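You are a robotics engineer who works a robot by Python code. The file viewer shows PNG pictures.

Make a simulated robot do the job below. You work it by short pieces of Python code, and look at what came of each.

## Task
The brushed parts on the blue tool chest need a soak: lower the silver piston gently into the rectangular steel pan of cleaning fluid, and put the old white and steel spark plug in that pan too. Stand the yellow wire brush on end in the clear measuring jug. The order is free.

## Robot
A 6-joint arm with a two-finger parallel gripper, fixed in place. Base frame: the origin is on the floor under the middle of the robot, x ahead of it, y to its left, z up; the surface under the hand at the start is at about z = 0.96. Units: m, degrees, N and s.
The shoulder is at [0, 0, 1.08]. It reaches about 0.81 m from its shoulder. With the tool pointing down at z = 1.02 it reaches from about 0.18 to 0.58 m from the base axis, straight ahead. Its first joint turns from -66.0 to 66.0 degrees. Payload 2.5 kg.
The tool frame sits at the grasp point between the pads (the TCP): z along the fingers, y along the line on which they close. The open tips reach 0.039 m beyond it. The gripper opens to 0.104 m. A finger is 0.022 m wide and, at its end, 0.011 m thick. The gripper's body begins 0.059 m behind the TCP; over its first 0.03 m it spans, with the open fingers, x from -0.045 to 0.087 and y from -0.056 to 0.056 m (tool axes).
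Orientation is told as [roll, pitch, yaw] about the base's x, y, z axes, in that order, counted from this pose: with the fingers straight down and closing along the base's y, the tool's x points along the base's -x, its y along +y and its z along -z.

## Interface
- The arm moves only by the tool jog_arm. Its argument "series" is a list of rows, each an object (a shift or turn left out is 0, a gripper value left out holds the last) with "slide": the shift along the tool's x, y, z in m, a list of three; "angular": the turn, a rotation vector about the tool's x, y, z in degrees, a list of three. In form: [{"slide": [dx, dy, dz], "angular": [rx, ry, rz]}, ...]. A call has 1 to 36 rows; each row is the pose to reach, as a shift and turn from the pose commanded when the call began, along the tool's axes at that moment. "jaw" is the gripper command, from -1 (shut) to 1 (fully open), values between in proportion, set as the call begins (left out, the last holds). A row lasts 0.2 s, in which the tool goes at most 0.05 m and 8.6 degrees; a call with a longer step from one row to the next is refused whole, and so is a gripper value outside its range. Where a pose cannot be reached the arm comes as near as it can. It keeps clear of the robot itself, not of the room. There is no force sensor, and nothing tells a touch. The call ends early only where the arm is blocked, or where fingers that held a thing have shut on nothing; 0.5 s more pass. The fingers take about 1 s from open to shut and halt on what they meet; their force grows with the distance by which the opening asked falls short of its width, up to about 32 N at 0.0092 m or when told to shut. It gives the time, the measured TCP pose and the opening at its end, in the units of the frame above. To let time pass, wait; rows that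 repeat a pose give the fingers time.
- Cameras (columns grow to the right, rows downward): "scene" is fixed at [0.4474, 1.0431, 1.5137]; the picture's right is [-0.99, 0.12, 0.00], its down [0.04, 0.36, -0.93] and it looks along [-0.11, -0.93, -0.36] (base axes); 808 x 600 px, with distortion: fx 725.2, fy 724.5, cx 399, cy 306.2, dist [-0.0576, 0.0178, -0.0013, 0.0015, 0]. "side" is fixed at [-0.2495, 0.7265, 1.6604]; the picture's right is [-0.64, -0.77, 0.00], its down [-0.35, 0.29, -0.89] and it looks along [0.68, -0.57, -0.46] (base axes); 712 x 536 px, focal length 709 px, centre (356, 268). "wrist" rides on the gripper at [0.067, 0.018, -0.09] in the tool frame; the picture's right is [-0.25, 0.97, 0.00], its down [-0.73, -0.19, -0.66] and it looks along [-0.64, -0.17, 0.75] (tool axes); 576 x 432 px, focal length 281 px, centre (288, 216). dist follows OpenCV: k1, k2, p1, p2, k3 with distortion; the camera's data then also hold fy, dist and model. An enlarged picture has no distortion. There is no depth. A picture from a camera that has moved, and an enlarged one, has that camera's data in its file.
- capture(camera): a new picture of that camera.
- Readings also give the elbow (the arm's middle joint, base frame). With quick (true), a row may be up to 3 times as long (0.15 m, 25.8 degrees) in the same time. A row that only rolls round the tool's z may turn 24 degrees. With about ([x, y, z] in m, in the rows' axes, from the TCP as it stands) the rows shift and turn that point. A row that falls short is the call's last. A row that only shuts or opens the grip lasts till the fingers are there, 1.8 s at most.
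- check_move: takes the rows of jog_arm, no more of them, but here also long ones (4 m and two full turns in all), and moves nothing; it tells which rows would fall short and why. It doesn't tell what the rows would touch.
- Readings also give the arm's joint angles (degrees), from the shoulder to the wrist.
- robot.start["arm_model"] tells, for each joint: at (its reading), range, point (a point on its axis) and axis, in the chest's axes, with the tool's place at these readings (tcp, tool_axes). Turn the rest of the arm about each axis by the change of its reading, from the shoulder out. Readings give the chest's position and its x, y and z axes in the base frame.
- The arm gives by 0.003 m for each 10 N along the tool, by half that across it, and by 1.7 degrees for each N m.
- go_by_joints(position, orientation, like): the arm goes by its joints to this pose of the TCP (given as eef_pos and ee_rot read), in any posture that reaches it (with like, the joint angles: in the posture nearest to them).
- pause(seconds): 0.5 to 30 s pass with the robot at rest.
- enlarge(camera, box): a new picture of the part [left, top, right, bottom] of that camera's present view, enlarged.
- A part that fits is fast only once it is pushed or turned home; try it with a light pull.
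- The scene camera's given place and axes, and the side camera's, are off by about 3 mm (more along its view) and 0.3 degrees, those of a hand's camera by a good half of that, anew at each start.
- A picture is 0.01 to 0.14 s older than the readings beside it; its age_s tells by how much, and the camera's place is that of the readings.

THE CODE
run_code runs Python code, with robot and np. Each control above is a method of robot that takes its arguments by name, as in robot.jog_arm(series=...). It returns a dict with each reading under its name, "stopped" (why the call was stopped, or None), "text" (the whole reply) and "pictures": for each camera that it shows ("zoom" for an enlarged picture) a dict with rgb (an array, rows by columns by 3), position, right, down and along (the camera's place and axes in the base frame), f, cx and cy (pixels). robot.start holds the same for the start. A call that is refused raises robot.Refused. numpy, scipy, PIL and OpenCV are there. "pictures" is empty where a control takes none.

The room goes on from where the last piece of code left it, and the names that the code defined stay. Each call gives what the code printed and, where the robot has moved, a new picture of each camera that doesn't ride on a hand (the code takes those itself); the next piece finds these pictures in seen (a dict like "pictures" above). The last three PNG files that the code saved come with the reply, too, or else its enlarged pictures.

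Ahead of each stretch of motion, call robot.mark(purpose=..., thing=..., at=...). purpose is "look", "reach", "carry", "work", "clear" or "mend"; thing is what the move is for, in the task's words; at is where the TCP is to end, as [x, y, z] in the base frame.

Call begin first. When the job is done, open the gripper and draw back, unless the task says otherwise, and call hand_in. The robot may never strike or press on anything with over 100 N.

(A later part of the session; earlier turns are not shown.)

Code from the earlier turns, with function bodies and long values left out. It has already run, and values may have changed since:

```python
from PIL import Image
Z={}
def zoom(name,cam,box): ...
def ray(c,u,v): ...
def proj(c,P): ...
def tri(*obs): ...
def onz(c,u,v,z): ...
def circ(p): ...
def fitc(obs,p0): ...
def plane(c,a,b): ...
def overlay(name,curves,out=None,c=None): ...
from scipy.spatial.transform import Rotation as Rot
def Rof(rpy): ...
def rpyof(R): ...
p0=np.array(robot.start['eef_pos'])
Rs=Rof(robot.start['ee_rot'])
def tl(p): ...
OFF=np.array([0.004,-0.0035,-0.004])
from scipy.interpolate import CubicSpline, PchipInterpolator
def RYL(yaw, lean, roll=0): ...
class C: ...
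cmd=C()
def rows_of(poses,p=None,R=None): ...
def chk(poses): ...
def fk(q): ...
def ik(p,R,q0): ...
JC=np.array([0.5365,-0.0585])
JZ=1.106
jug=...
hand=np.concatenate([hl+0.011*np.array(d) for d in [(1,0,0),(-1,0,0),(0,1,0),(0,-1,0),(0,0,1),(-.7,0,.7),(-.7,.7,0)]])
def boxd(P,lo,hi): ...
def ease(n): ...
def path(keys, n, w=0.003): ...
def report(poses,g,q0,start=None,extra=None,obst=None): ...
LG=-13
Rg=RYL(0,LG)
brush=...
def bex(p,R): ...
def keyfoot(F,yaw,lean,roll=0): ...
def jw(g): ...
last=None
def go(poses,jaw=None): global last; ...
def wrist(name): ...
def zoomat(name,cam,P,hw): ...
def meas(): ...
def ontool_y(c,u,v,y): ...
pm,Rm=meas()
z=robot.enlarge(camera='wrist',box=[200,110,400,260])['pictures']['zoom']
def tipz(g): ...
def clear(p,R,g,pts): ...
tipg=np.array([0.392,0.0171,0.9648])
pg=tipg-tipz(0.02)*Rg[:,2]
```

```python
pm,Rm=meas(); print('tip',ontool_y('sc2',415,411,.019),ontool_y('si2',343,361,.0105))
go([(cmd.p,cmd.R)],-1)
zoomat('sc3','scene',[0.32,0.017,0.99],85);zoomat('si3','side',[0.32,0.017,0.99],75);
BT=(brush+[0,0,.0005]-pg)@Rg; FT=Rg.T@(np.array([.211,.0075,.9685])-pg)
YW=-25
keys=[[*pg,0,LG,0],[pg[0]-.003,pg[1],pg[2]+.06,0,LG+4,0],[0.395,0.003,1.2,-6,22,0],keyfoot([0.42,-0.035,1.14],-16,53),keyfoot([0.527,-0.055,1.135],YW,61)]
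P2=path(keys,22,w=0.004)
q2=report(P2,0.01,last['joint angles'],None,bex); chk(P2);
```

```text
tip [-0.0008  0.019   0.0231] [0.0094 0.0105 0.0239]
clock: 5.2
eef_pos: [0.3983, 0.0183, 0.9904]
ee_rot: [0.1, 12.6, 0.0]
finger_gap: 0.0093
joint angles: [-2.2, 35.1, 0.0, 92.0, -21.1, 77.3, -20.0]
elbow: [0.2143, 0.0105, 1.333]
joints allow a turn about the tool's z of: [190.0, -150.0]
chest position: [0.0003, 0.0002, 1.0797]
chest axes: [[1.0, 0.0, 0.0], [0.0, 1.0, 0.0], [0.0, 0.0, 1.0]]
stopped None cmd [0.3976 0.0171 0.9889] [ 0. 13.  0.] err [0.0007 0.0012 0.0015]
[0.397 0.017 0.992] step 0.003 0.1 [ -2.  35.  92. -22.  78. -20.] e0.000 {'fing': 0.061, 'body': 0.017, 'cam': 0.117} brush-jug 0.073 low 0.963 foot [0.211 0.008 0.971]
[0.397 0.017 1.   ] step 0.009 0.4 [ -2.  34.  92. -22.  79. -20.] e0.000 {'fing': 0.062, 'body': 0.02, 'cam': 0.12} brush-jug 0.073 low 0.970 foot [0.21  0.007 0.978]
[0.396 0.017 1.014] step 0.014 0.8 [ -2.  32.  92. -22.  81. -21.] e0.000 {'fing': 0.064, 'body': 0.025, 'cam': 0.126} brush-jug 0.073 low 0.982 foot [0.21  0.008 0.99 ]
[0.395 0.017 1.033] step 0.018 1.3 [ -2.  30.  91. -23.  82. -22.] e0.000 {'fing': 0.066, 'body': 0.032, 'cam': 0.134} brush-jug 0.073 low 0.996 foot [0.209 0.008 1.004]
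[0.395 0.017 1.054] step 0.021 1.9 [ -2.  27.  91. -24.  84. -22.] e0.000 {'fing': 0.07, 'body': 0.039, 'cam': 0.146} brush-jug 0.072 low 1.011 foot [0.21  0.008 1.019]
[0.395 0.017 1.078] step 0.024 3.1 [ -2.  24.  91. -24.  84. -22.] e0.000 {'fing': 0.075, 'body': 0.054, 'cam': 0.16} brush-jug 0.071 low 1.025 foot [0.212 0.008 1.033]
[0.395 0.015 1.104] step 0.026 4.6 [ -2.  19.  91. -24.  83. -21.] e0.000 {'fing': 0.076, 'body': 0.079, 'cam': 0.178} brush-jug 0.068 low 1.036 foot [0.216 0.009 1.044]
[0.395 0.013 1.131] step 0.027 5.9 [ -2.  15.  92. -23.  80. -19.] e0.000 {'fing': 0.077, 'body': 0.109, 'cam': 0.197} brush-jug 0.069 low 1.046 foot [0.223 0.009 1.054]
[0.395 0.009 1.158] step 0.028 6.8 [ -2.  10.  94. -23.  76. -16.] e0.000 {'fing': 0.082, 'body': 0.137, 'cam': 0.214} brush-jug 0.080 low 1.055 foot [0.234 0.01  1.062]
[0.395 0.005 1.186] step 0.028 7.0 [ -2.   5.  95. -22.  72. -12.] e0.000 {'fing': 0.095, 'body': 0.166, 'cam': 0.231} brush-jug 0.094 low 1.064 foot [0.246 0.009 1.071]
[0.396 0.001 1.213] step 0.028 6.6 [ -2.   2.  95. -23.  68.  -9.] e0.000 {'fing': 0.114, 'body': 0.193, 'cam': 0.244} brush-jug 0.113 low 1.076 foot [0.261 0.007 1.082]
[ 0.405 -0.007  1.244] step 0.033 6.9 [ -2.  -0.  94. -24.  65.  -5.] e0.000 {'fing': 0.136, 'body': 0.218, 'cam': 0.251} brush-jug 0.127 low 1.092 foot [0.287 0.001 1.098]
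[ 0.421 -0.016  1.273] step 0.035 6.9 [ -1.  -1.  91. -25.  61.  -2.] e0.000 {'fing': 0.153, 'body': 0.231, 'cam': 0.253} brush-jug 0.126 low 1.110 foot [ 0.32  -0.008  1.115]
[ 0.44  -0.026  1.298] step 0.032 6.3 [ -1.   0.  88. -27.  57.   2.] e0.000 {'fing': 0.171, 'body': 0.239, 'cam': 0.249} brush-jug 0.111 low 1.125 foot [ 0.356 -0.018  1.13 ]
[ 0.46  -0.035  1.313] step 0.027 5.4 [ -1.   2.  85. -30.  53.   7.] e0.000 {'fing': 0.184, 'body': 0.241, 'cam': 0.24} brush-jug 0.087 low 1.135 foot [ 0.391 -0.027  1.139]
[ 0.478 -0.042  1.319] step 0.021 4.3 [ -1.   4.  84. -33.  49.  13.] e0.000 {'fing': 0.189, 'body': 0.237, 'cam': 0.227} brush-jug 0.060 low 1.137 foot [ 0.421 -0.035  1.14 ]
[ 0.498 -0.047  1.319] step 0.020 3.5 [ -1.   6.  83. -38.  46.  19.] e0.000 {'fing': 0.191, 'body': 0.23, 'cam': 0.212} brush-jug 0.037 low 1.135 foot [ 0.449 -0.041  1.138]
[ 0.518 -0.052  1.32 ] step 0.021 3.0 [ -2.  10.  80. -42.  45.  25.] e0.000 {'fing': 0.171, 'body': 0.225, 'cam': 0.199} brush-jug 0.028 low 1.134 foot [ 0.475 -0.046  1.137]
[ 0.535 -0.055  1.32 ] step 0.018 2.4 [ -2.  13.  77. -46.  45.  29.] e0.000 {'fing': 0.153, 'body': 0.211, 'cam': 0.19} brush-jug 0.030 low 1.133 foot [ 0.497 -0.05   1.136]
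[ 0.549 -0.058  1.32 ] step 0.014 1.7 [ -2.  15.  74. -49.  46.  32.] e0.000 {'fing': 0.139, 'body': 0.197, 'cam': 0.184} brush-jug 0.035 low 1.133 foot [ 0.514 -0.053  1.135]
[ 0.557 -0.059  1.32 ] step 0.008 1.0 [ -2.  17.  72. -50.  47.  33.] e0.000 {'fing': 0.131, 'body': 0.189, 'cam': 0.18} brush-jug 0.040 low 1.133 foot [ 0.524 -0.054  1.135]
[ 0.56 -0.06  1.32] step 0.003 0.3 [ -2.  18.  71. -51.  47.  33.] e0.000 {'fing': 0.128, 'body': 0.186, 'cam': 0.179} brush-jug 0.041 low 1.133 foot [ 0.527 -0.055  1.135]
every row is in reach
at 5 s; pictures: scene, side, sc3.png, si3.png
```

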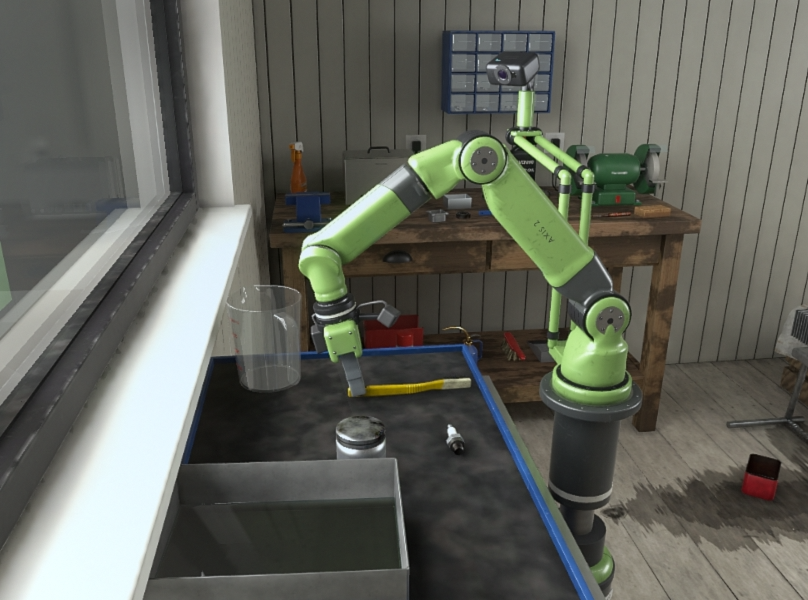

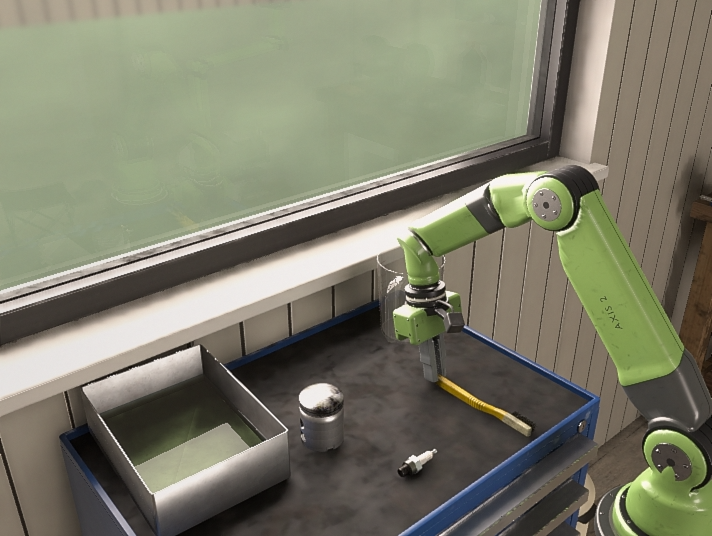

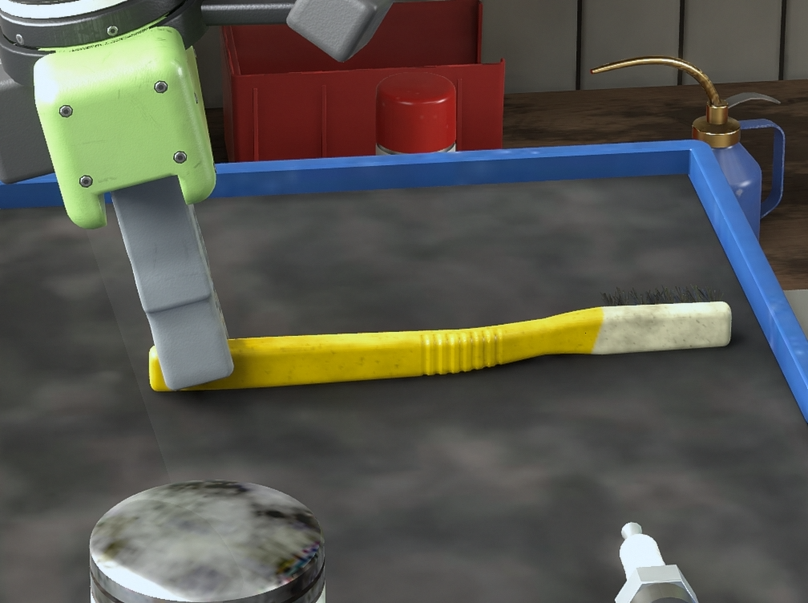

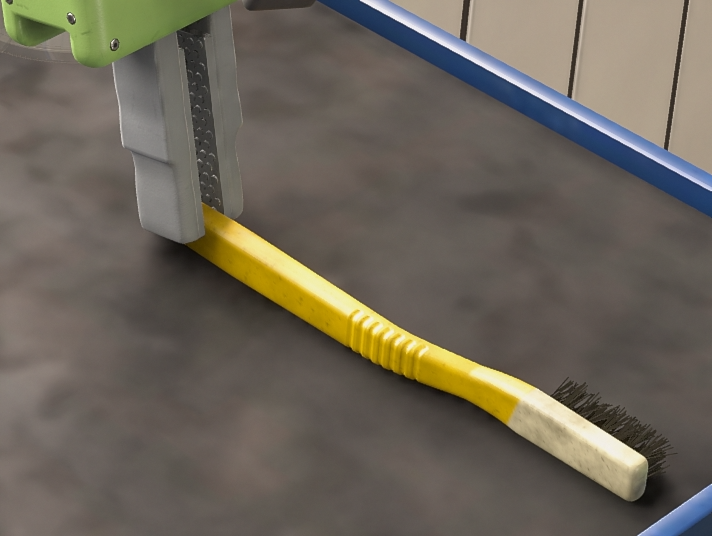

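```python
robot.mark(purpose='carry',thing='yellow wire brush',at=[float(v) for v in keyfoot([0.535,-0.06,0.968],YW,57)[:3]])
go(P2)
wrist('w4')
zoomat('sc4','scene',[0.55,-0.058,1.19],150);zoomat('si4','side',[0.55,-0.058,1.19],130);
```

```text
clock: 9.9
eef_pos: [0.5609, -0.0586, 1.3196]
ee_rot: [0.0, -60.9, -24.8]
finger_gap: 0.0
joint angles: [-2.5, 17.7, 0.0, 70.7, -50.6, 46.8, 33.0]
elbow: [0.1251, 0.0058, 1.387]
joints allow a turn about the tool's z of: [140.0, -200.0]
chest position: [0.0003, 0.0002, 1.0797]
chest axes: [[1.0, 0.0, 0.0], [0.0, 1.0, 0.0], [0.0, 0.0, 1.0]]
stopped None cmd [ 0.5599 -0.0598  1.3199] [  0. -61. -25.] err [ 0.001   0.0012 -0.0003]
at 10 s; pictures: scene, side, w4.png, sc4.png, si4.png
```

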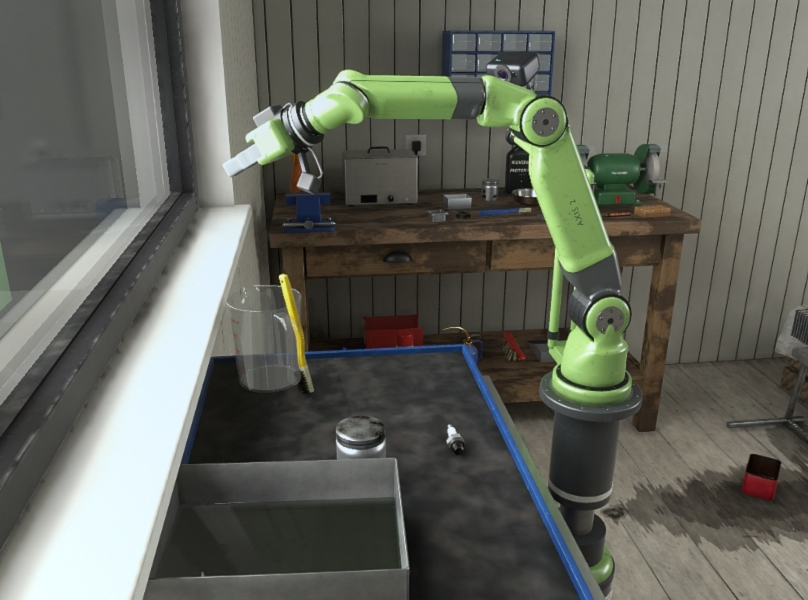

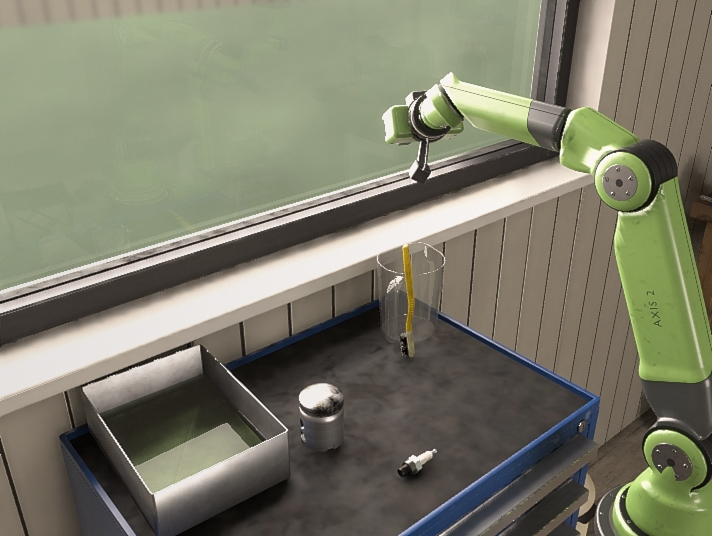

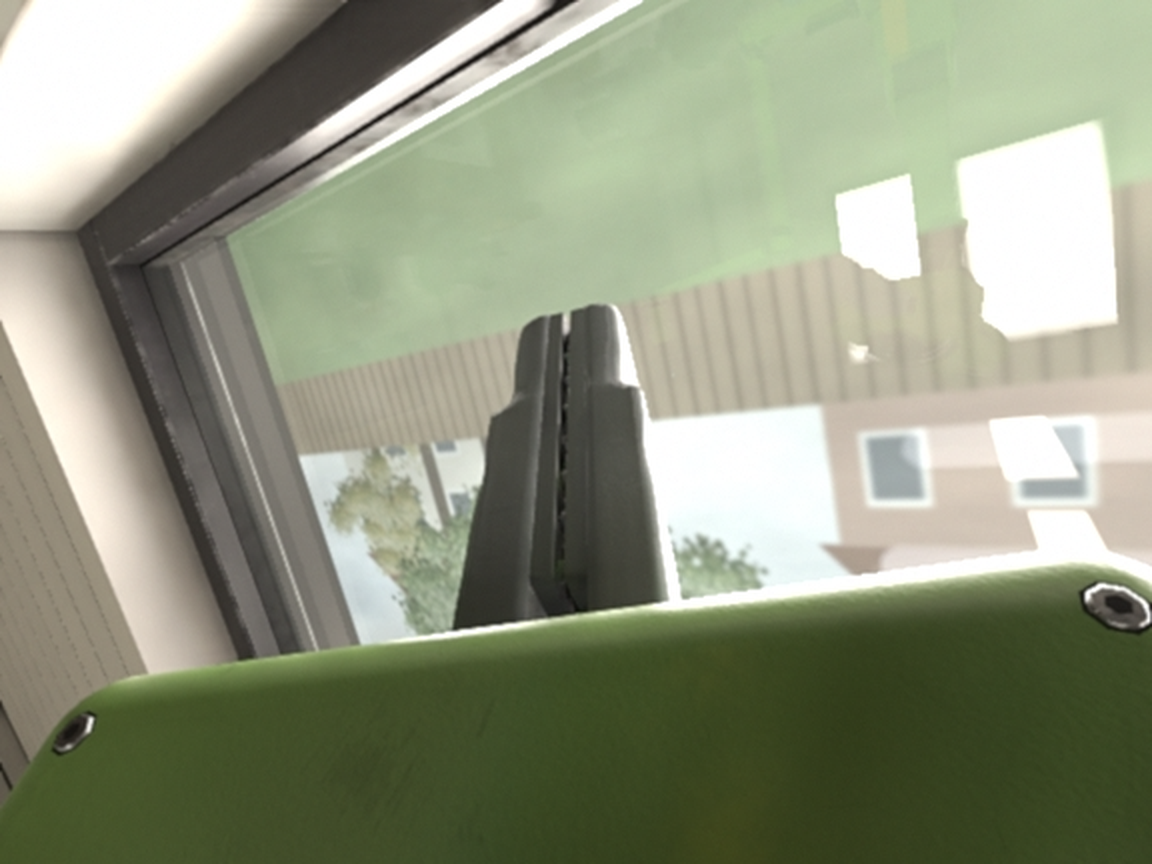

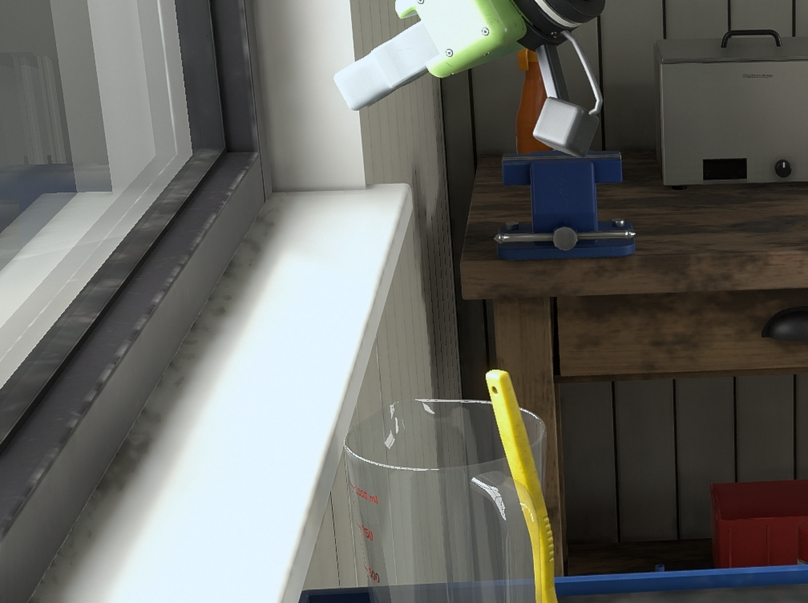

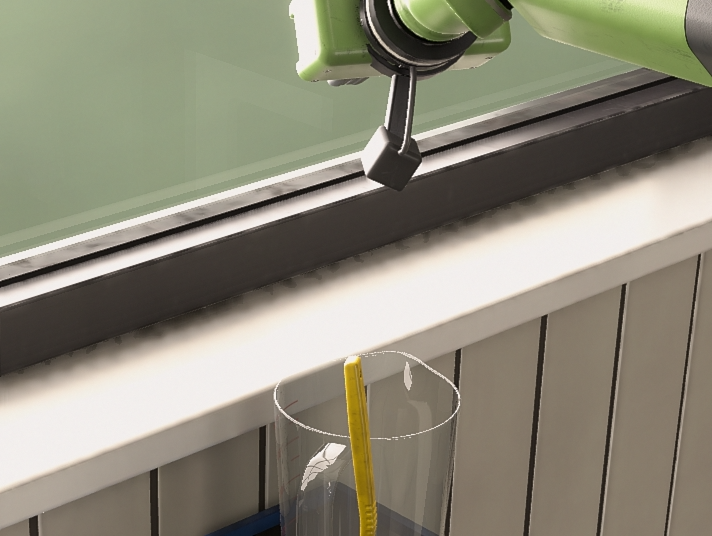

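```python
zoomat('sc5','scene',[0.49,-0.03,1.06],95);zoomat('si5','side',[0.49,-0.03,1.06],90);
r=robot.capture(camera='side');print(r['text'])
Image.fromarray(r['pictures']['side']['rgb']).save('s.png')
```

```text
taken
at 10 s; pictures: sc5.png, si5.png, s.png
```

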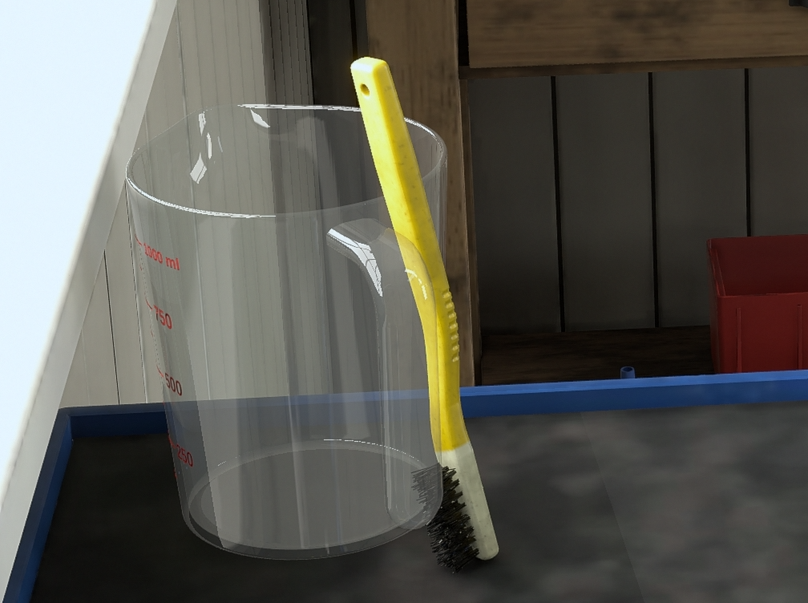

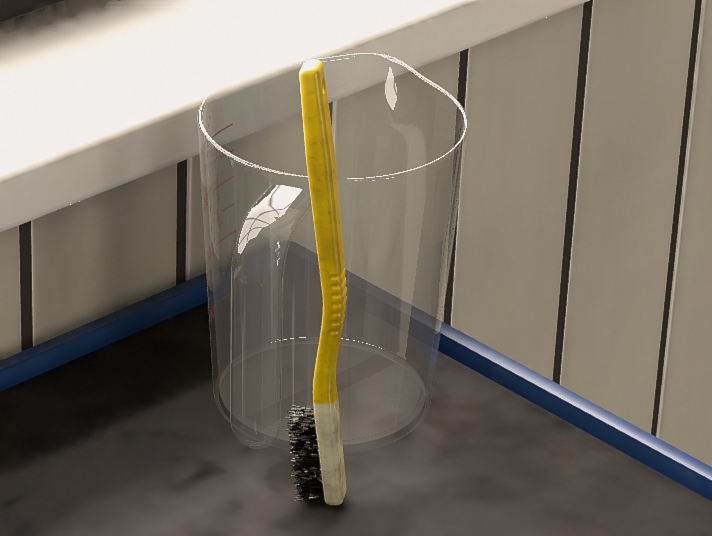

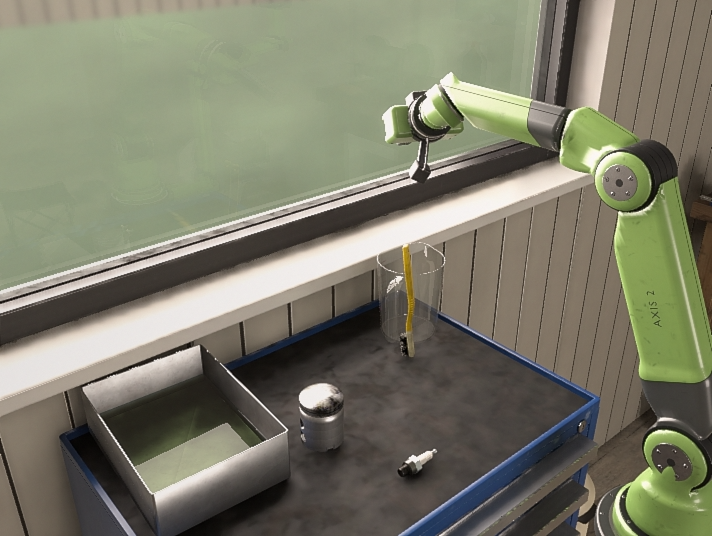

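```python
print('top',tri(('sc5',368,62),('si5',312,64))[0]+OFF)
print('foot',tri(('sc5',488,556),('si5',335,501))[0]+OFF)
print('border',tri(('sc5',455,449),('si5',325,402))[0]+OFF)
zoom('sc_jug2','scene',[190,270,350,400]);zoom('si_jug2','side',[340,230,490,355])
a=np.concatenate([np.stack([Z[n]['rgb'][...,1],Z[n+'2']['rgb'][...,1],Z[n+'2']['rgb'][...,1]],-1)[:536,150:600] for n in('sc_jug','si_jug')],1)
zoomat('sc6','scene',[0.485,-0.03,1.115],50);zoomat('si6','side',[0.485,-0.03,1.115],45);
Image.fromarray(a).save('cmp.png')
```

```text
top [ 0.503  -0.0102  1.159 ]
foot [ 0.4689 -0.0003  0.9638]
border [ 0.4793 -0.0021  1.0087]
sc_jug2 {'position': array([0.4474, 1.0431, 1.5137]), 'right': array([-0.993,  0.118,  0.   ]), 'down': array([ 0.0426,  0.3582, -0.9327]), 'along': array([-0.1101, -0.9262, -0.3607]), 'f': 3337.3, 'cx': 1001.1, 'cy': 167.1, 'age_s': 0.048, 'rgb': (603, 808, 3)}
si_jug2 {'position': array([-0.2495,  0.7265,  1.6604]), 'right': array([-0.6423, -0.7665,  0.    ]), 'down': array([-0.3516,  0.2946, -0.8886]), 'along': array([ 0.6811, -0.5707, -0.4587]), 'f': 3039.3, 'cx': 103.0, 'cy': 162.9, 'age_s': 0.028, 'rgb': (536, 712, 3)}
at 10 s; pictures: sc6.png, si6.png, cmp.png
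```

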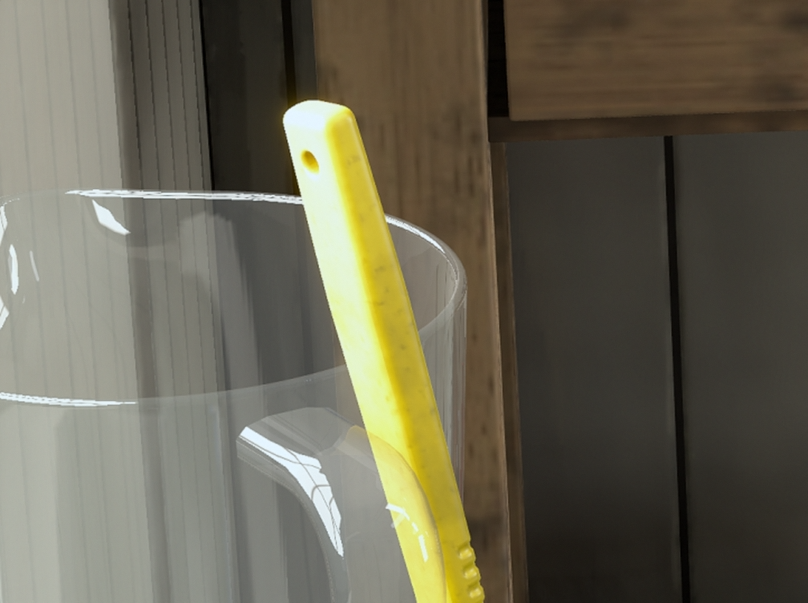

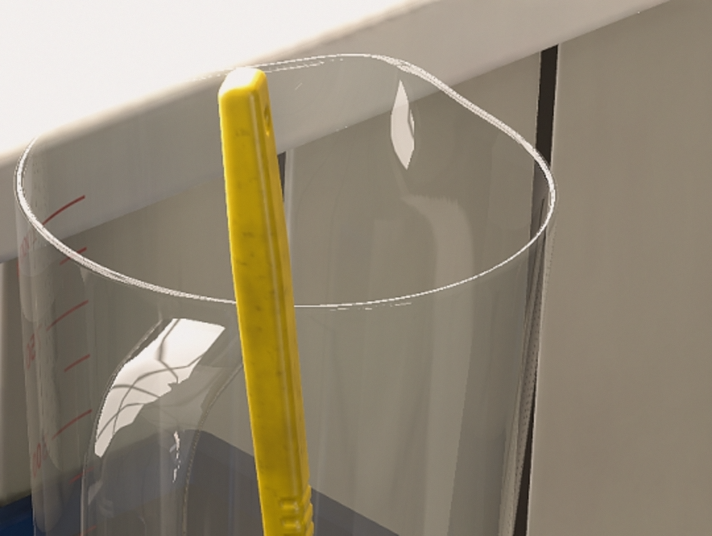

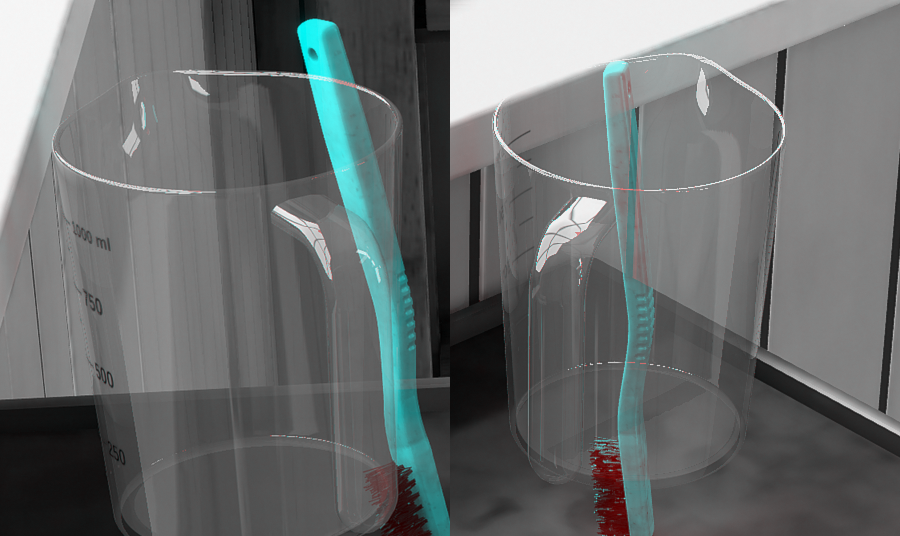

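```python
def ymask(n):
    im=Z[n]['rgb'].astype(int); R_,G_,B_=im[...,0],im[...,1],im[...,2]
    return ((R_-B_>55)&(G_-B_>45)&(R_>120))
for n,vs,ur in (('sc6',range(130,421,40),(270,480)),('si6',range(100,481,40),(205,330))):
    im=Z[n]['rgb'].astype(int)
    m=ymask(n) if n=='si6' else ((im[...,0]>195)&(im[...,1]>170)&(im[...,0]>=im[...,2]))
    for v in vs:
        u=np.where(m[v,ur[0]:ur[1]])[0]+ur[0]
        c=Z[n];D=(np.array([0.497,-0.009,1.13])-c['position'])@c['along']
        print(n,v,u.min(),u.max(),'width mm %.1f'%((u.max()-u.min()+1)*D/c['f']*1000))
print('bristle tips',tri(('sc5',438,562),('si5',294,494))[0]+OFF, tri(('sc5',420,472),('si5',291,409))[0]+OFF)
print('hole',tri(('sc6',310,161),('si6',268,121)))
```

```text
sc6 130 290 354 width mm 12.3
sc6 170 296 367 width mm 13.7
sc6 210 305 379 width mm 14.2
sc6 250 315 391 width mm 14.6
sc6 290 326 398 width mm 13.9
sc6 330 337 383 width mm 8.9
sc6 370 349 422 width mm 14.1
sc6 410 361 405 width mm 8.5
si6 100 218 269 width mm 10.9
si6 140 221 274 width mm 11.3
si6 180 224 280 width mm 11.9
si6 220 227 285 width mm 12.3
si6 260 230 289 width mm 12.5
si6 300 235 293 width mm 12.3
si6 340 240 296 width mm 11.9
si6 380 245 300 width mm 11.7
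si6 420 250 304 width mm 11.5
si6 460 255 307 width mm 11.1
bristle tips [0.4867 0.0072 0.9641] [0.4921 0.0056 1.0029]
hole (array([ 0.5011, -0.0163,  1.1493]), array([0.0004, 0.0004]))
at 10 s; pictures: none, as the robot has not moved
```

```python
def unit(v): v=np.array(v,float);return v/np.linalg.norm(v)
n1,d1=plane(Z['sc6'],(322.5,130),(386,370)); n2,d2=plane(Z['si6'],(244,100),(281.5,460))
L=[np.linalg.solve(np.array([n1,n2,[0,0,1]]),[d1,d2,z])+OFF for z in (1.163,1.11)]
print(L,unit(L[0]-L[1]))
a_=unit(unit(L[0]-L[1])+unit([0.211,-0.027,0.977])); top=L[0]
h=np.radians(30); b_=unit([np.cos(h),np.sin(h),-(a_[0]*np.cos(h)+a_[1]*np.sin(h))/a_[2]]); w_=np.cross(b_,a_); print(a_,b_,w_)
def bpts(top,a_,b_,w_):
    return top+np.outer(brush[:,0]-0.412,a_)-np.outer(brush[:,1]-0.0168,b_)+np.outer(brush[:,2]-0.968,w_)
BW=bpts(top,a_,b_,w_)
cv=[BW[i*60:(i+1)*60] for i in range(4)]+[BW[240:250],BW[250:260]]
overlay('sc5',[c-OFF for c in cv],'o1.png');overlay('si5',[c-OFF for c in cv],'o2.png')
al=np.radians(45); zt=-a_*np.cos(al)+w_*np.sin(al); Rg2=np.stack([np.cross(b_,zt),b_,zt],1)
pg2=top-0.032*a_+0.011*w_-tipz(0.01)*zt
print(pg2,rpyof(Rg2))
def pathR(keys,n,w=0.2):
    Ra=keys[0][1]
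    K=np.array([np.r_[p,Rot.from_matrix(R@Ra.T).as_rotvec()] for p,R in keys])
    d=np.sqrt((np.diff(K[:,:3],axis=0)**2).sum(1)+(w**2*np.diff(K[:,3:],axis=0)**2).sum(1))
    s=np.r_[0,np.cumsum(d)]; f=PchipInterpolator(s/s[-1],K)
    return [(k[:3],Rot.from_rotvec(k[3:]).as_matrix()@Ra) for k in f(ease(n))]
pre2=pg2-0.055*zt
P4=pathR([(cmd.p,cmd.R),(pre2,Rg2)],10)
def fb(p,R): return 'to brush %s'%{k:round(float(v),3) for k,v in clear(p,R,0.032,BW).items()}
q=report(P4,0.032,last['joint angles'],None,fb)
q=report(pathR([(pre2,Rg2),(pg2,Rg2)],5),0.032,q,P4[-1],fb)
chk(P4+[(pg2,Rg2)]);
```

```text
[array([ 0.5027, -0.0093,  1.159 ]), array([ 0.4927, -0.0095,  1.106 ])] [0.1855 0.0031 0.9826]
[ 0.1983 -0.012   0.9801] [ 0.8539  0.493  -0.1668] [ 0.4812 -0.8699 -0.108 ]
[ 0.497  -0.0045  1.1442] [-12.2311 -38.0722 -52.3861]
[ 0.558 -0.058  1.317] step 0.004 1.1 [ -3.  18.  71. -52.  48.  34.] e0.000 {'fing': 0.122, 'body': 0.185, 'cam': 0.178} to brush {'fing': 0.157, 'body': 0.164, 'cam': 0.124}
[ 0.553 -0.051  1.307] step 0.013 3.1 [ -5.  18.  71. -56.  53.  37.] e0.000 {'fing': 0.125, 'body': 0.183, 'cam': 0.176} to brush {'fing': 0.145, 'body': 0.156, 'cam': 0.121}
[ 0.545 -0.041  1.292] step 0.020 4.9 [ -7.  19.  71. -60.  59.  40.] e0.000 {'fing': 0.133, 'body': 0.18, 'cam': 0.17} to brush {'fing': 0.125, 'body': 0.144, 'cam': 0.119}
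[ 0.534 -0.029  1.274] step 0.025 6.1 [-10.  20.  71. -64.  68.  43.] e0.000 {'fing': 0.141, 'body': 0.178, 'cam': 0.163} to brush {'fing': 0.101, 'body': 0.13, 'cam': 0.119}
[ 0.523 -0.015  1.253] step 0.027 6.8 [-13.  23.  70. -67.  77.  45.] e0.000 {'fing': 0.119, 'body': 0.173, 'cam': 0.158} to brush {'fing': 0.073, 'body': 0.117, 'cam': 0.122}
[ 0.512 -0.002  1.233] step 0.027 6.8 [-16.  25.  68. -70.  86.  46.] e0.000 {'fing': 0.097, 'body': 0.159, 'cam': 0.155} to brush {'fing': 0.048, 'body': 0.109, 'cam': 0.128}
[0.501 0.011 1.214] step 0.025 6.1 [-17.  28.  66. -71.  94.  46.] e0.000 {'fing': 0.08, 'body': 0.147, 'cam': 0.153} to brush {'fing': 0.028, 'body': 0.105, 'cam': 0.134}
[0.493 0.02  1.199] step 0.020 4.9 [-18.  30.  65. -72. 100.  46.] e0.000 {'fing': 0.068, 'body': 0.139, 'cam': 0.154} to brush {'fing': 0.02, 'body': 0.104, 'cam': 0.14}
[0.488 0.027 1.19 ] step 0.013 3.1 [-19.  32.  63. -73. 103.  46.] e0.000 {'fing': 0.06, 'body': 0.135, 'cam': 0.154} to brush {'fing': 0.019, 'body': 0.102, 'cam': 0.144}
[0.486 0.029 1.187] step 0.004 1.1 [-19.  32.  63. -73. 105.  46.] e0.000 {'fing': 0.057, 'body': 0.133, 'cam': 0.154} to brush {'fing': 0.019, 'body': 0.101, 'cam': 0.146}
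[0.487 0.026 1.182] step 0.005 0.0 [-19.  32.  64. -72. 104.  47.] e0.000 {'fing': 0.052, 'body': 0.128, 'cam': 0.149} to brush {'fing': 0.015, 'body': 0.096, 'cam': 0.141}
[0.49  0.017 1.172] step 0.014 0.0 [-18.  32.  66. -71. 100.  49.] e0.000 {'fing': 0.041, 'body': 0.115, 'cam': 0.135} to brush {'fing': 0.011, 'body': 0.082, 'cam': 0.13}
[0.493 0.007 1.159] step 0.017 0.0 [-16.  32.  68. -70.  97.  51.] e0.000 {'fing': 0.025, 'body': 0.098, 'cam': 0.118} to brush {'fing': 0.011, 'body': 0.065, 'cam': 0.116}
[ 0.496 -0.001  1.148] step 0.014 0.0 [-15.  33.  70. -69.  94.  53.] e0.000 {'fing': 0.011, 'body': 0.085, 'cam': 0.105} to brush {'fing': 0.011, 'body': 0.051, 'cam': 0.106}
[ 0.497 -0.005  1.144] step 0.005 0.0 [-15.  33.  71. -68.  93.  54.] e0.000 {'fing': 0.006, 'body': 0.079, 'cam': 0.1} to brush {'fing': 0.011, 'body': 0.046, 'cam': 0.102}
every row is in reach
at 10 s; pictures: scene, side, o1.png, o2.png
```

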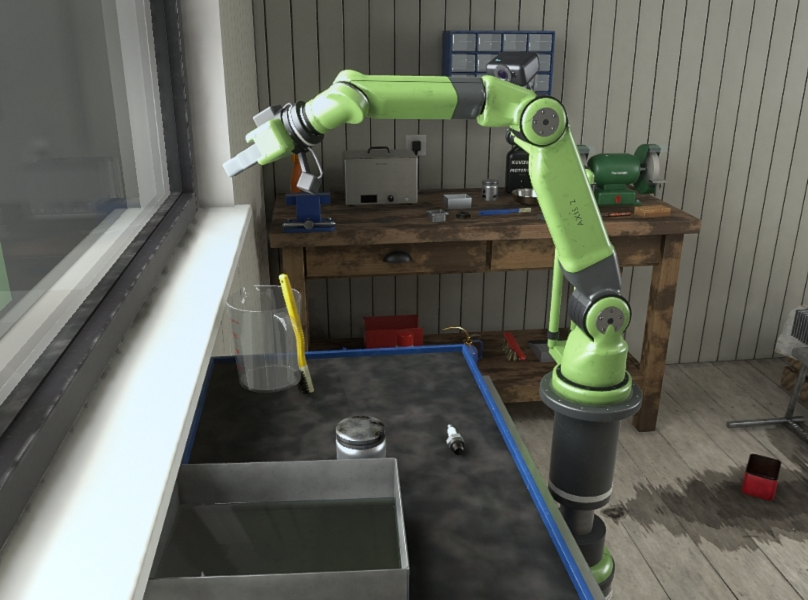

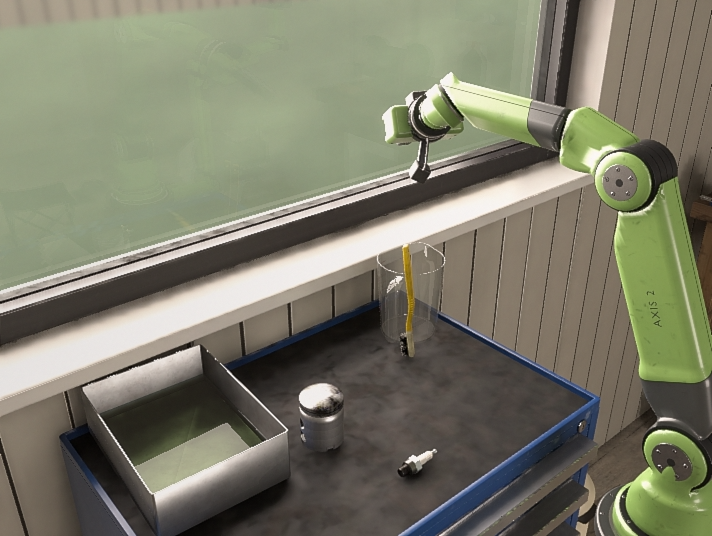

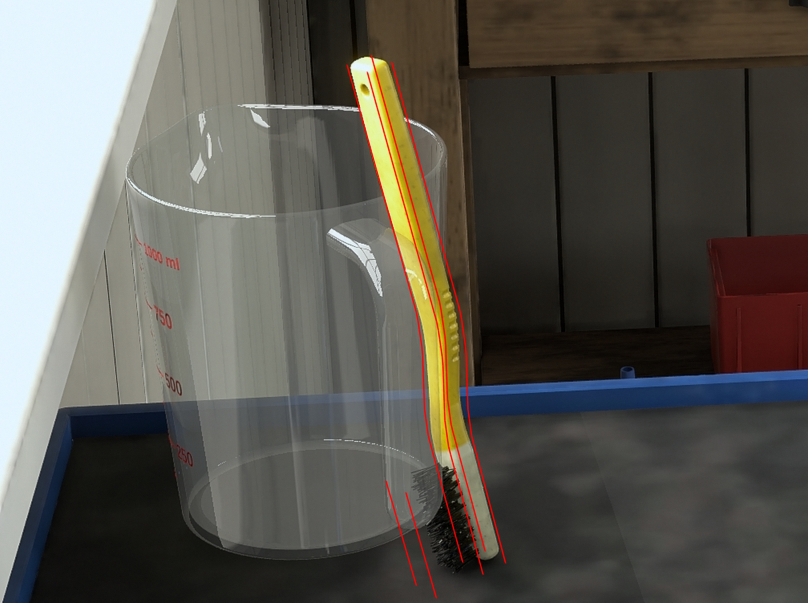

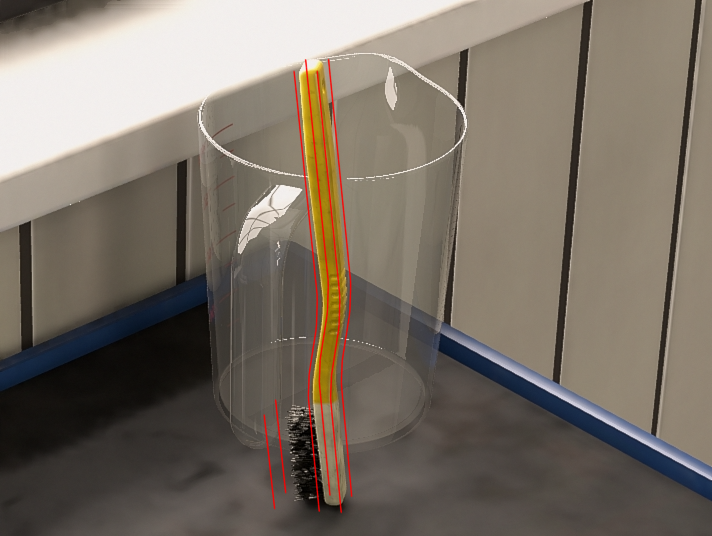

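```python
brush[240:,1]=-0.012
robot.mark(purpose='mend',thing='yellow wire brush',at=pg2.tolist())
go(P4,jw(0.032))
c=wrist('w7')
BW=bpts(top,a_,b_,w_); cv=[BW[i*60:(i+1)*60] for i in range(4)]
z=robot.enlarge(camera='wrist',box=[160,30,420,225])['pictures']['zoom'];Z['w7z']=z
Image.fromarray(overlay('w7z',cv+[circ([*JC,JZ,.0585])])).resize((1152,864),Image.LANCZOS).save('w7z.png')
zoomat('si7','side',[0.495,-0.01,1.14],55);
```

```text
clock: 12.3
eef_pos: [0.4856, 0.0305, 1.186]
ee_rot: [-11.9, -38.1, -52.4]
finger_gap: 0.0323
joint angles: [-19.3, 32.2, 0.0, 63.1, -72.5, 104.4, 46.4]
elbow: [0.1886, 0.0658, 1.346]
joints allow a turn about the tool's z of: [120.0, -210.0]
chest position: [0.0003, 0.0002, 1.0797]
chest axes: [[1.0, 0.0, 0.0], [0.0, 1.0, 0.0], [0.0, 0.0, 1.0]]
stopped None cmd [0.486  0.0289 1.1865] [-12.2311 -38.0722 -52.3861] err [-0.0004  0.0016 -0.0005]
at 12 s; pictures: scene, side, w7.png, w7z.png, si7.png
```

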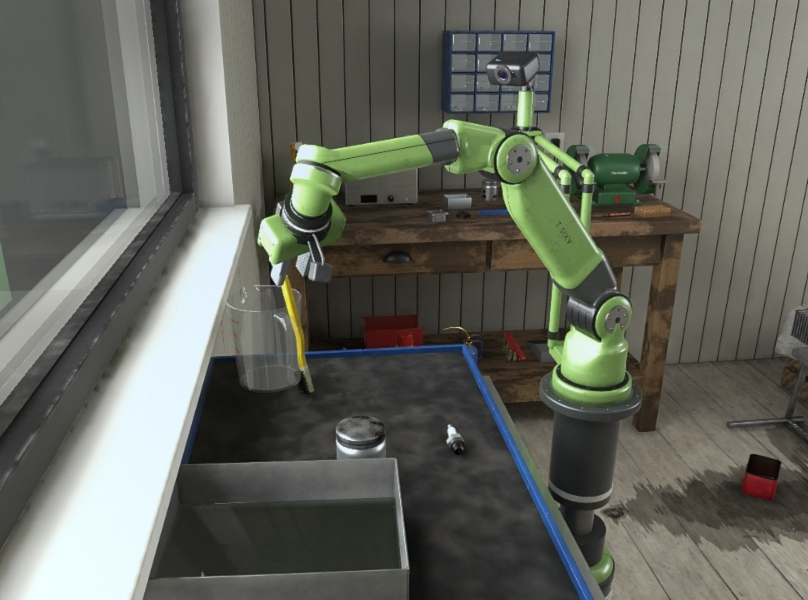

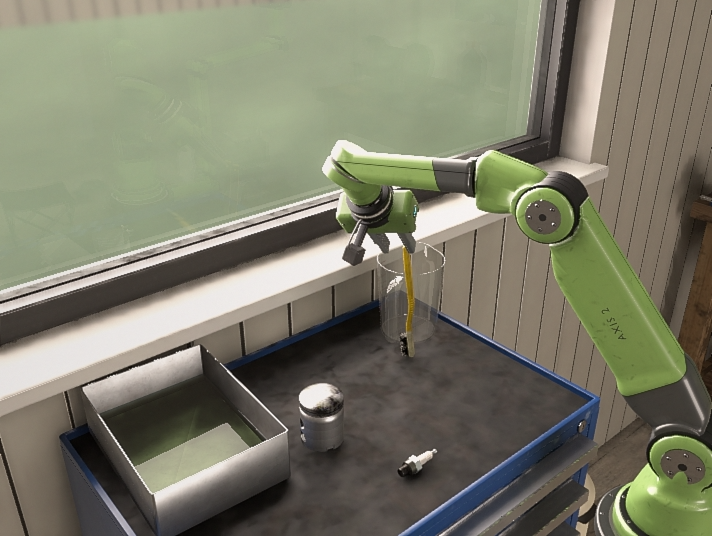

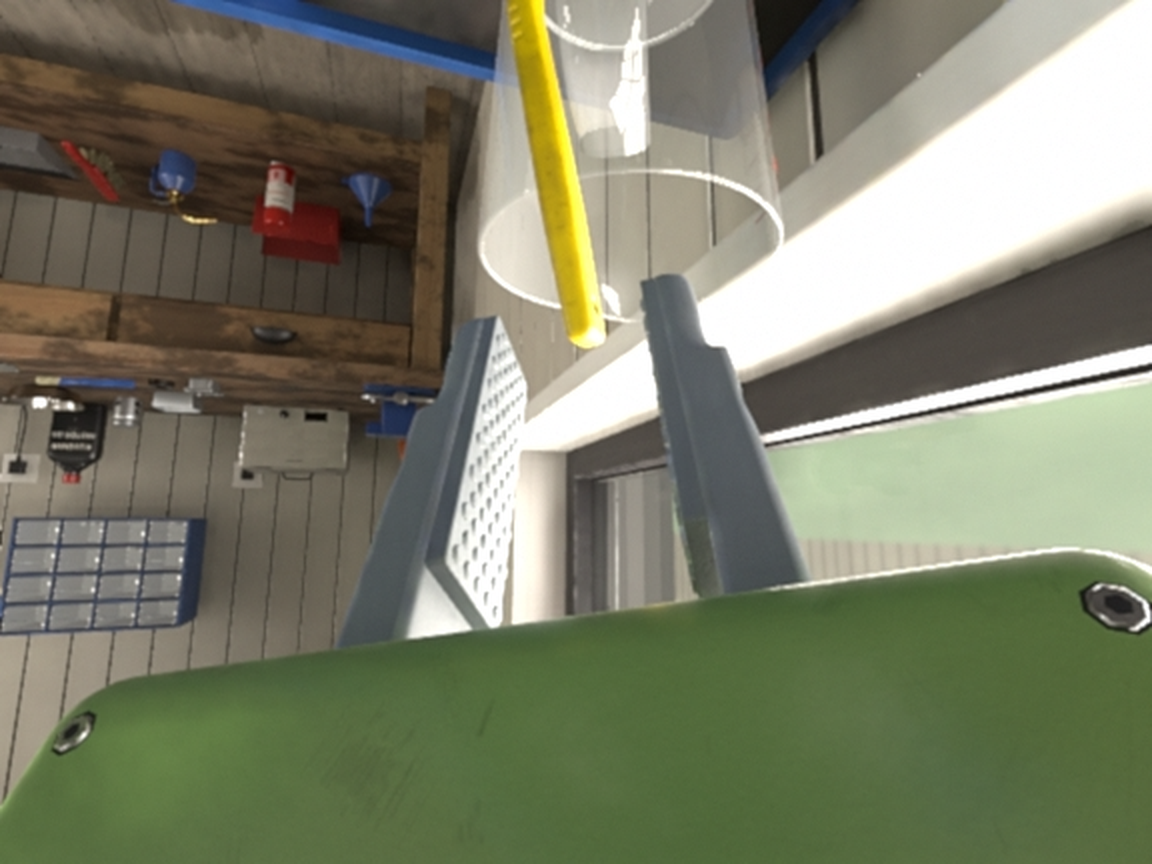

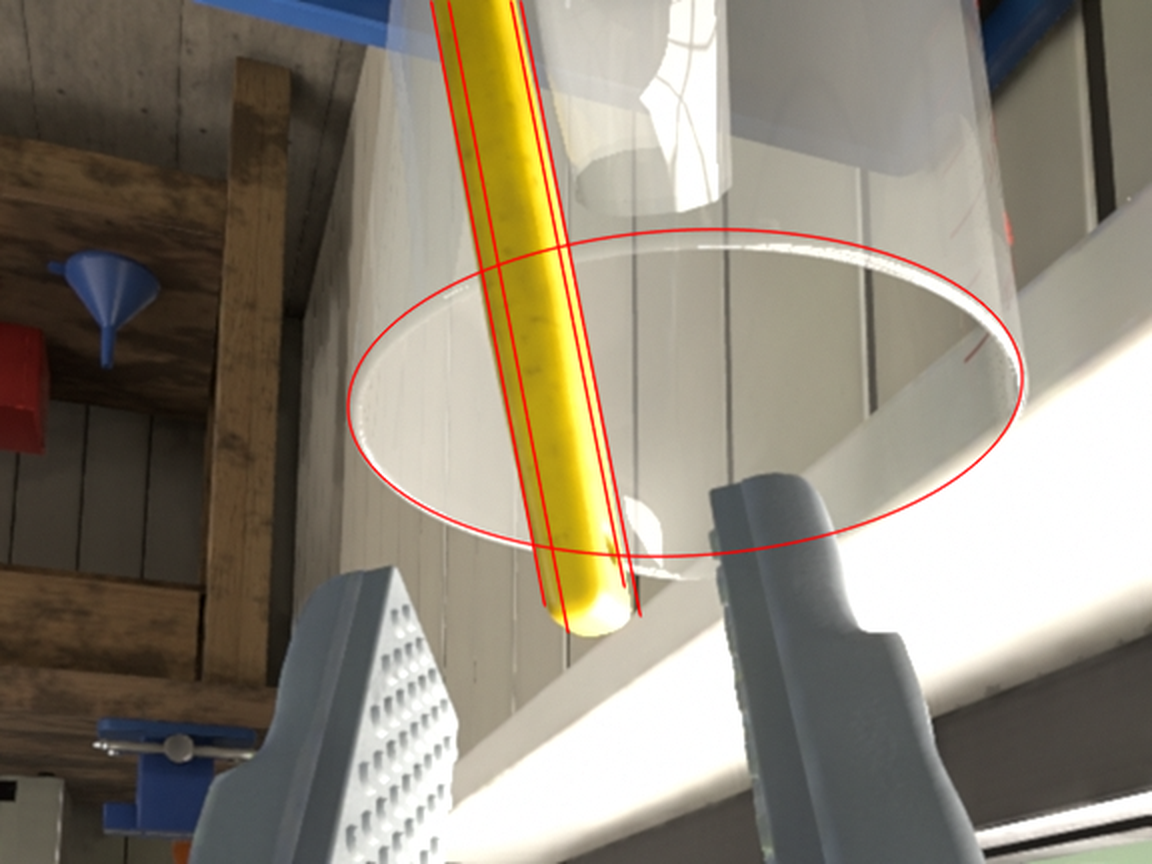

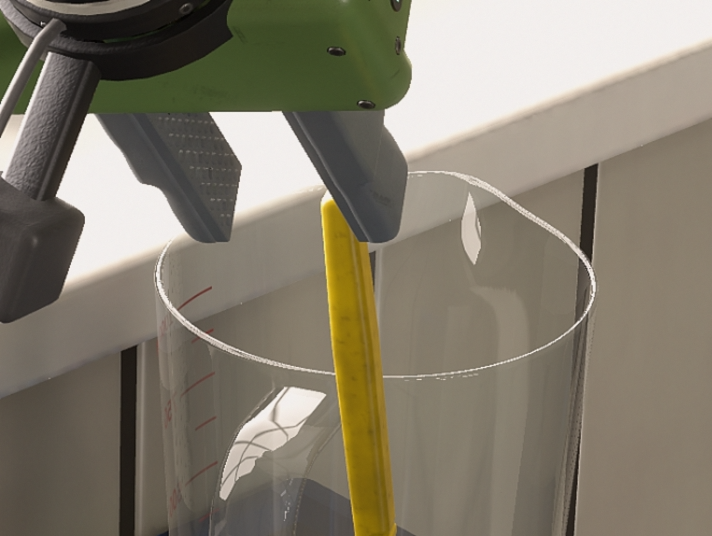

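```python
cmd.p=cmd.p+np.array([0,0.001,0])
robot.mark(purpose='mend',thing='yellow wire brush',at=pg2.tolist())
go(pathR([(cmd.p,cmd.R),(pg2,Rg2)],5),jw(0.025))
go([(cmd.p,cmd.R)],-1)
z=robot.enlarge(camera='wrist',box=[140,50,440,275])['pictures']['zoom'];Z['w8z']=z
Image.fromarray(overlay('w8z',cv)).resize((1152,864),Image.LANCZOS).save('w8z.png')
zoomat('sc8','scene',[0.49,-0.03,1.06],95);zoomat('si8','side',[0.49,-0.03,1.06],90);
```

```text
clock: 13.8
eef_pos: [0.497, -0.0038, 1.1437]
ee_rot: [-11.9, -38.1, -52.4]
finger_gap: 0.0249
joint angles: [-14.9, 32.8, 0.0, 71.1, -68.1, 91.9, 54.0]
elbow: [0.1952, 0.0511, 1.343]
joints allow a turn about the tool's z of: [110.0, -220.0]
chest position: [0.0003, 0.0002, 1.0797]
chest axes: [[1.0, 0.0, 0.0], [0.0, 1.0, 0.0], [0.0, 0.0, 1.0]]
stopped None cmd [ 0.497  -0.0045  1.1442] [-12.2311 -38.0722 -52.3861] err [-0.      0.0007 -0.0005]
clock: 14.8
eef_pos: [0.497, -0.0039, 1.1436]
ee_rot: [-12.0, -38.0, -52.5]
finger_gap: 0.0096
joint angles: [-14.8, 32.8, 0.0, 71.1, -68.1, 91.8, 54.0]
elbow: [0.1952, 0.0511, 1.343]
joints allow a turn about the tool's z of: [110.0, -220.0]
chest position: [0.0003, 0.0002, 1.0797]
chest axes: [[1.0, 0.0, 0.0], [0.0, 1.0, 0.0], [0.0, 0.0, 1.0]]
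stopped None cmd [ 0.497  -0.0045  1.1442] [-12.2311 -38.0722 -52.3861] err [-0.      0.0006 -0.0006]
at 15 s; pictures: scene, side, w8z.png, sc8.png, si8.png
```

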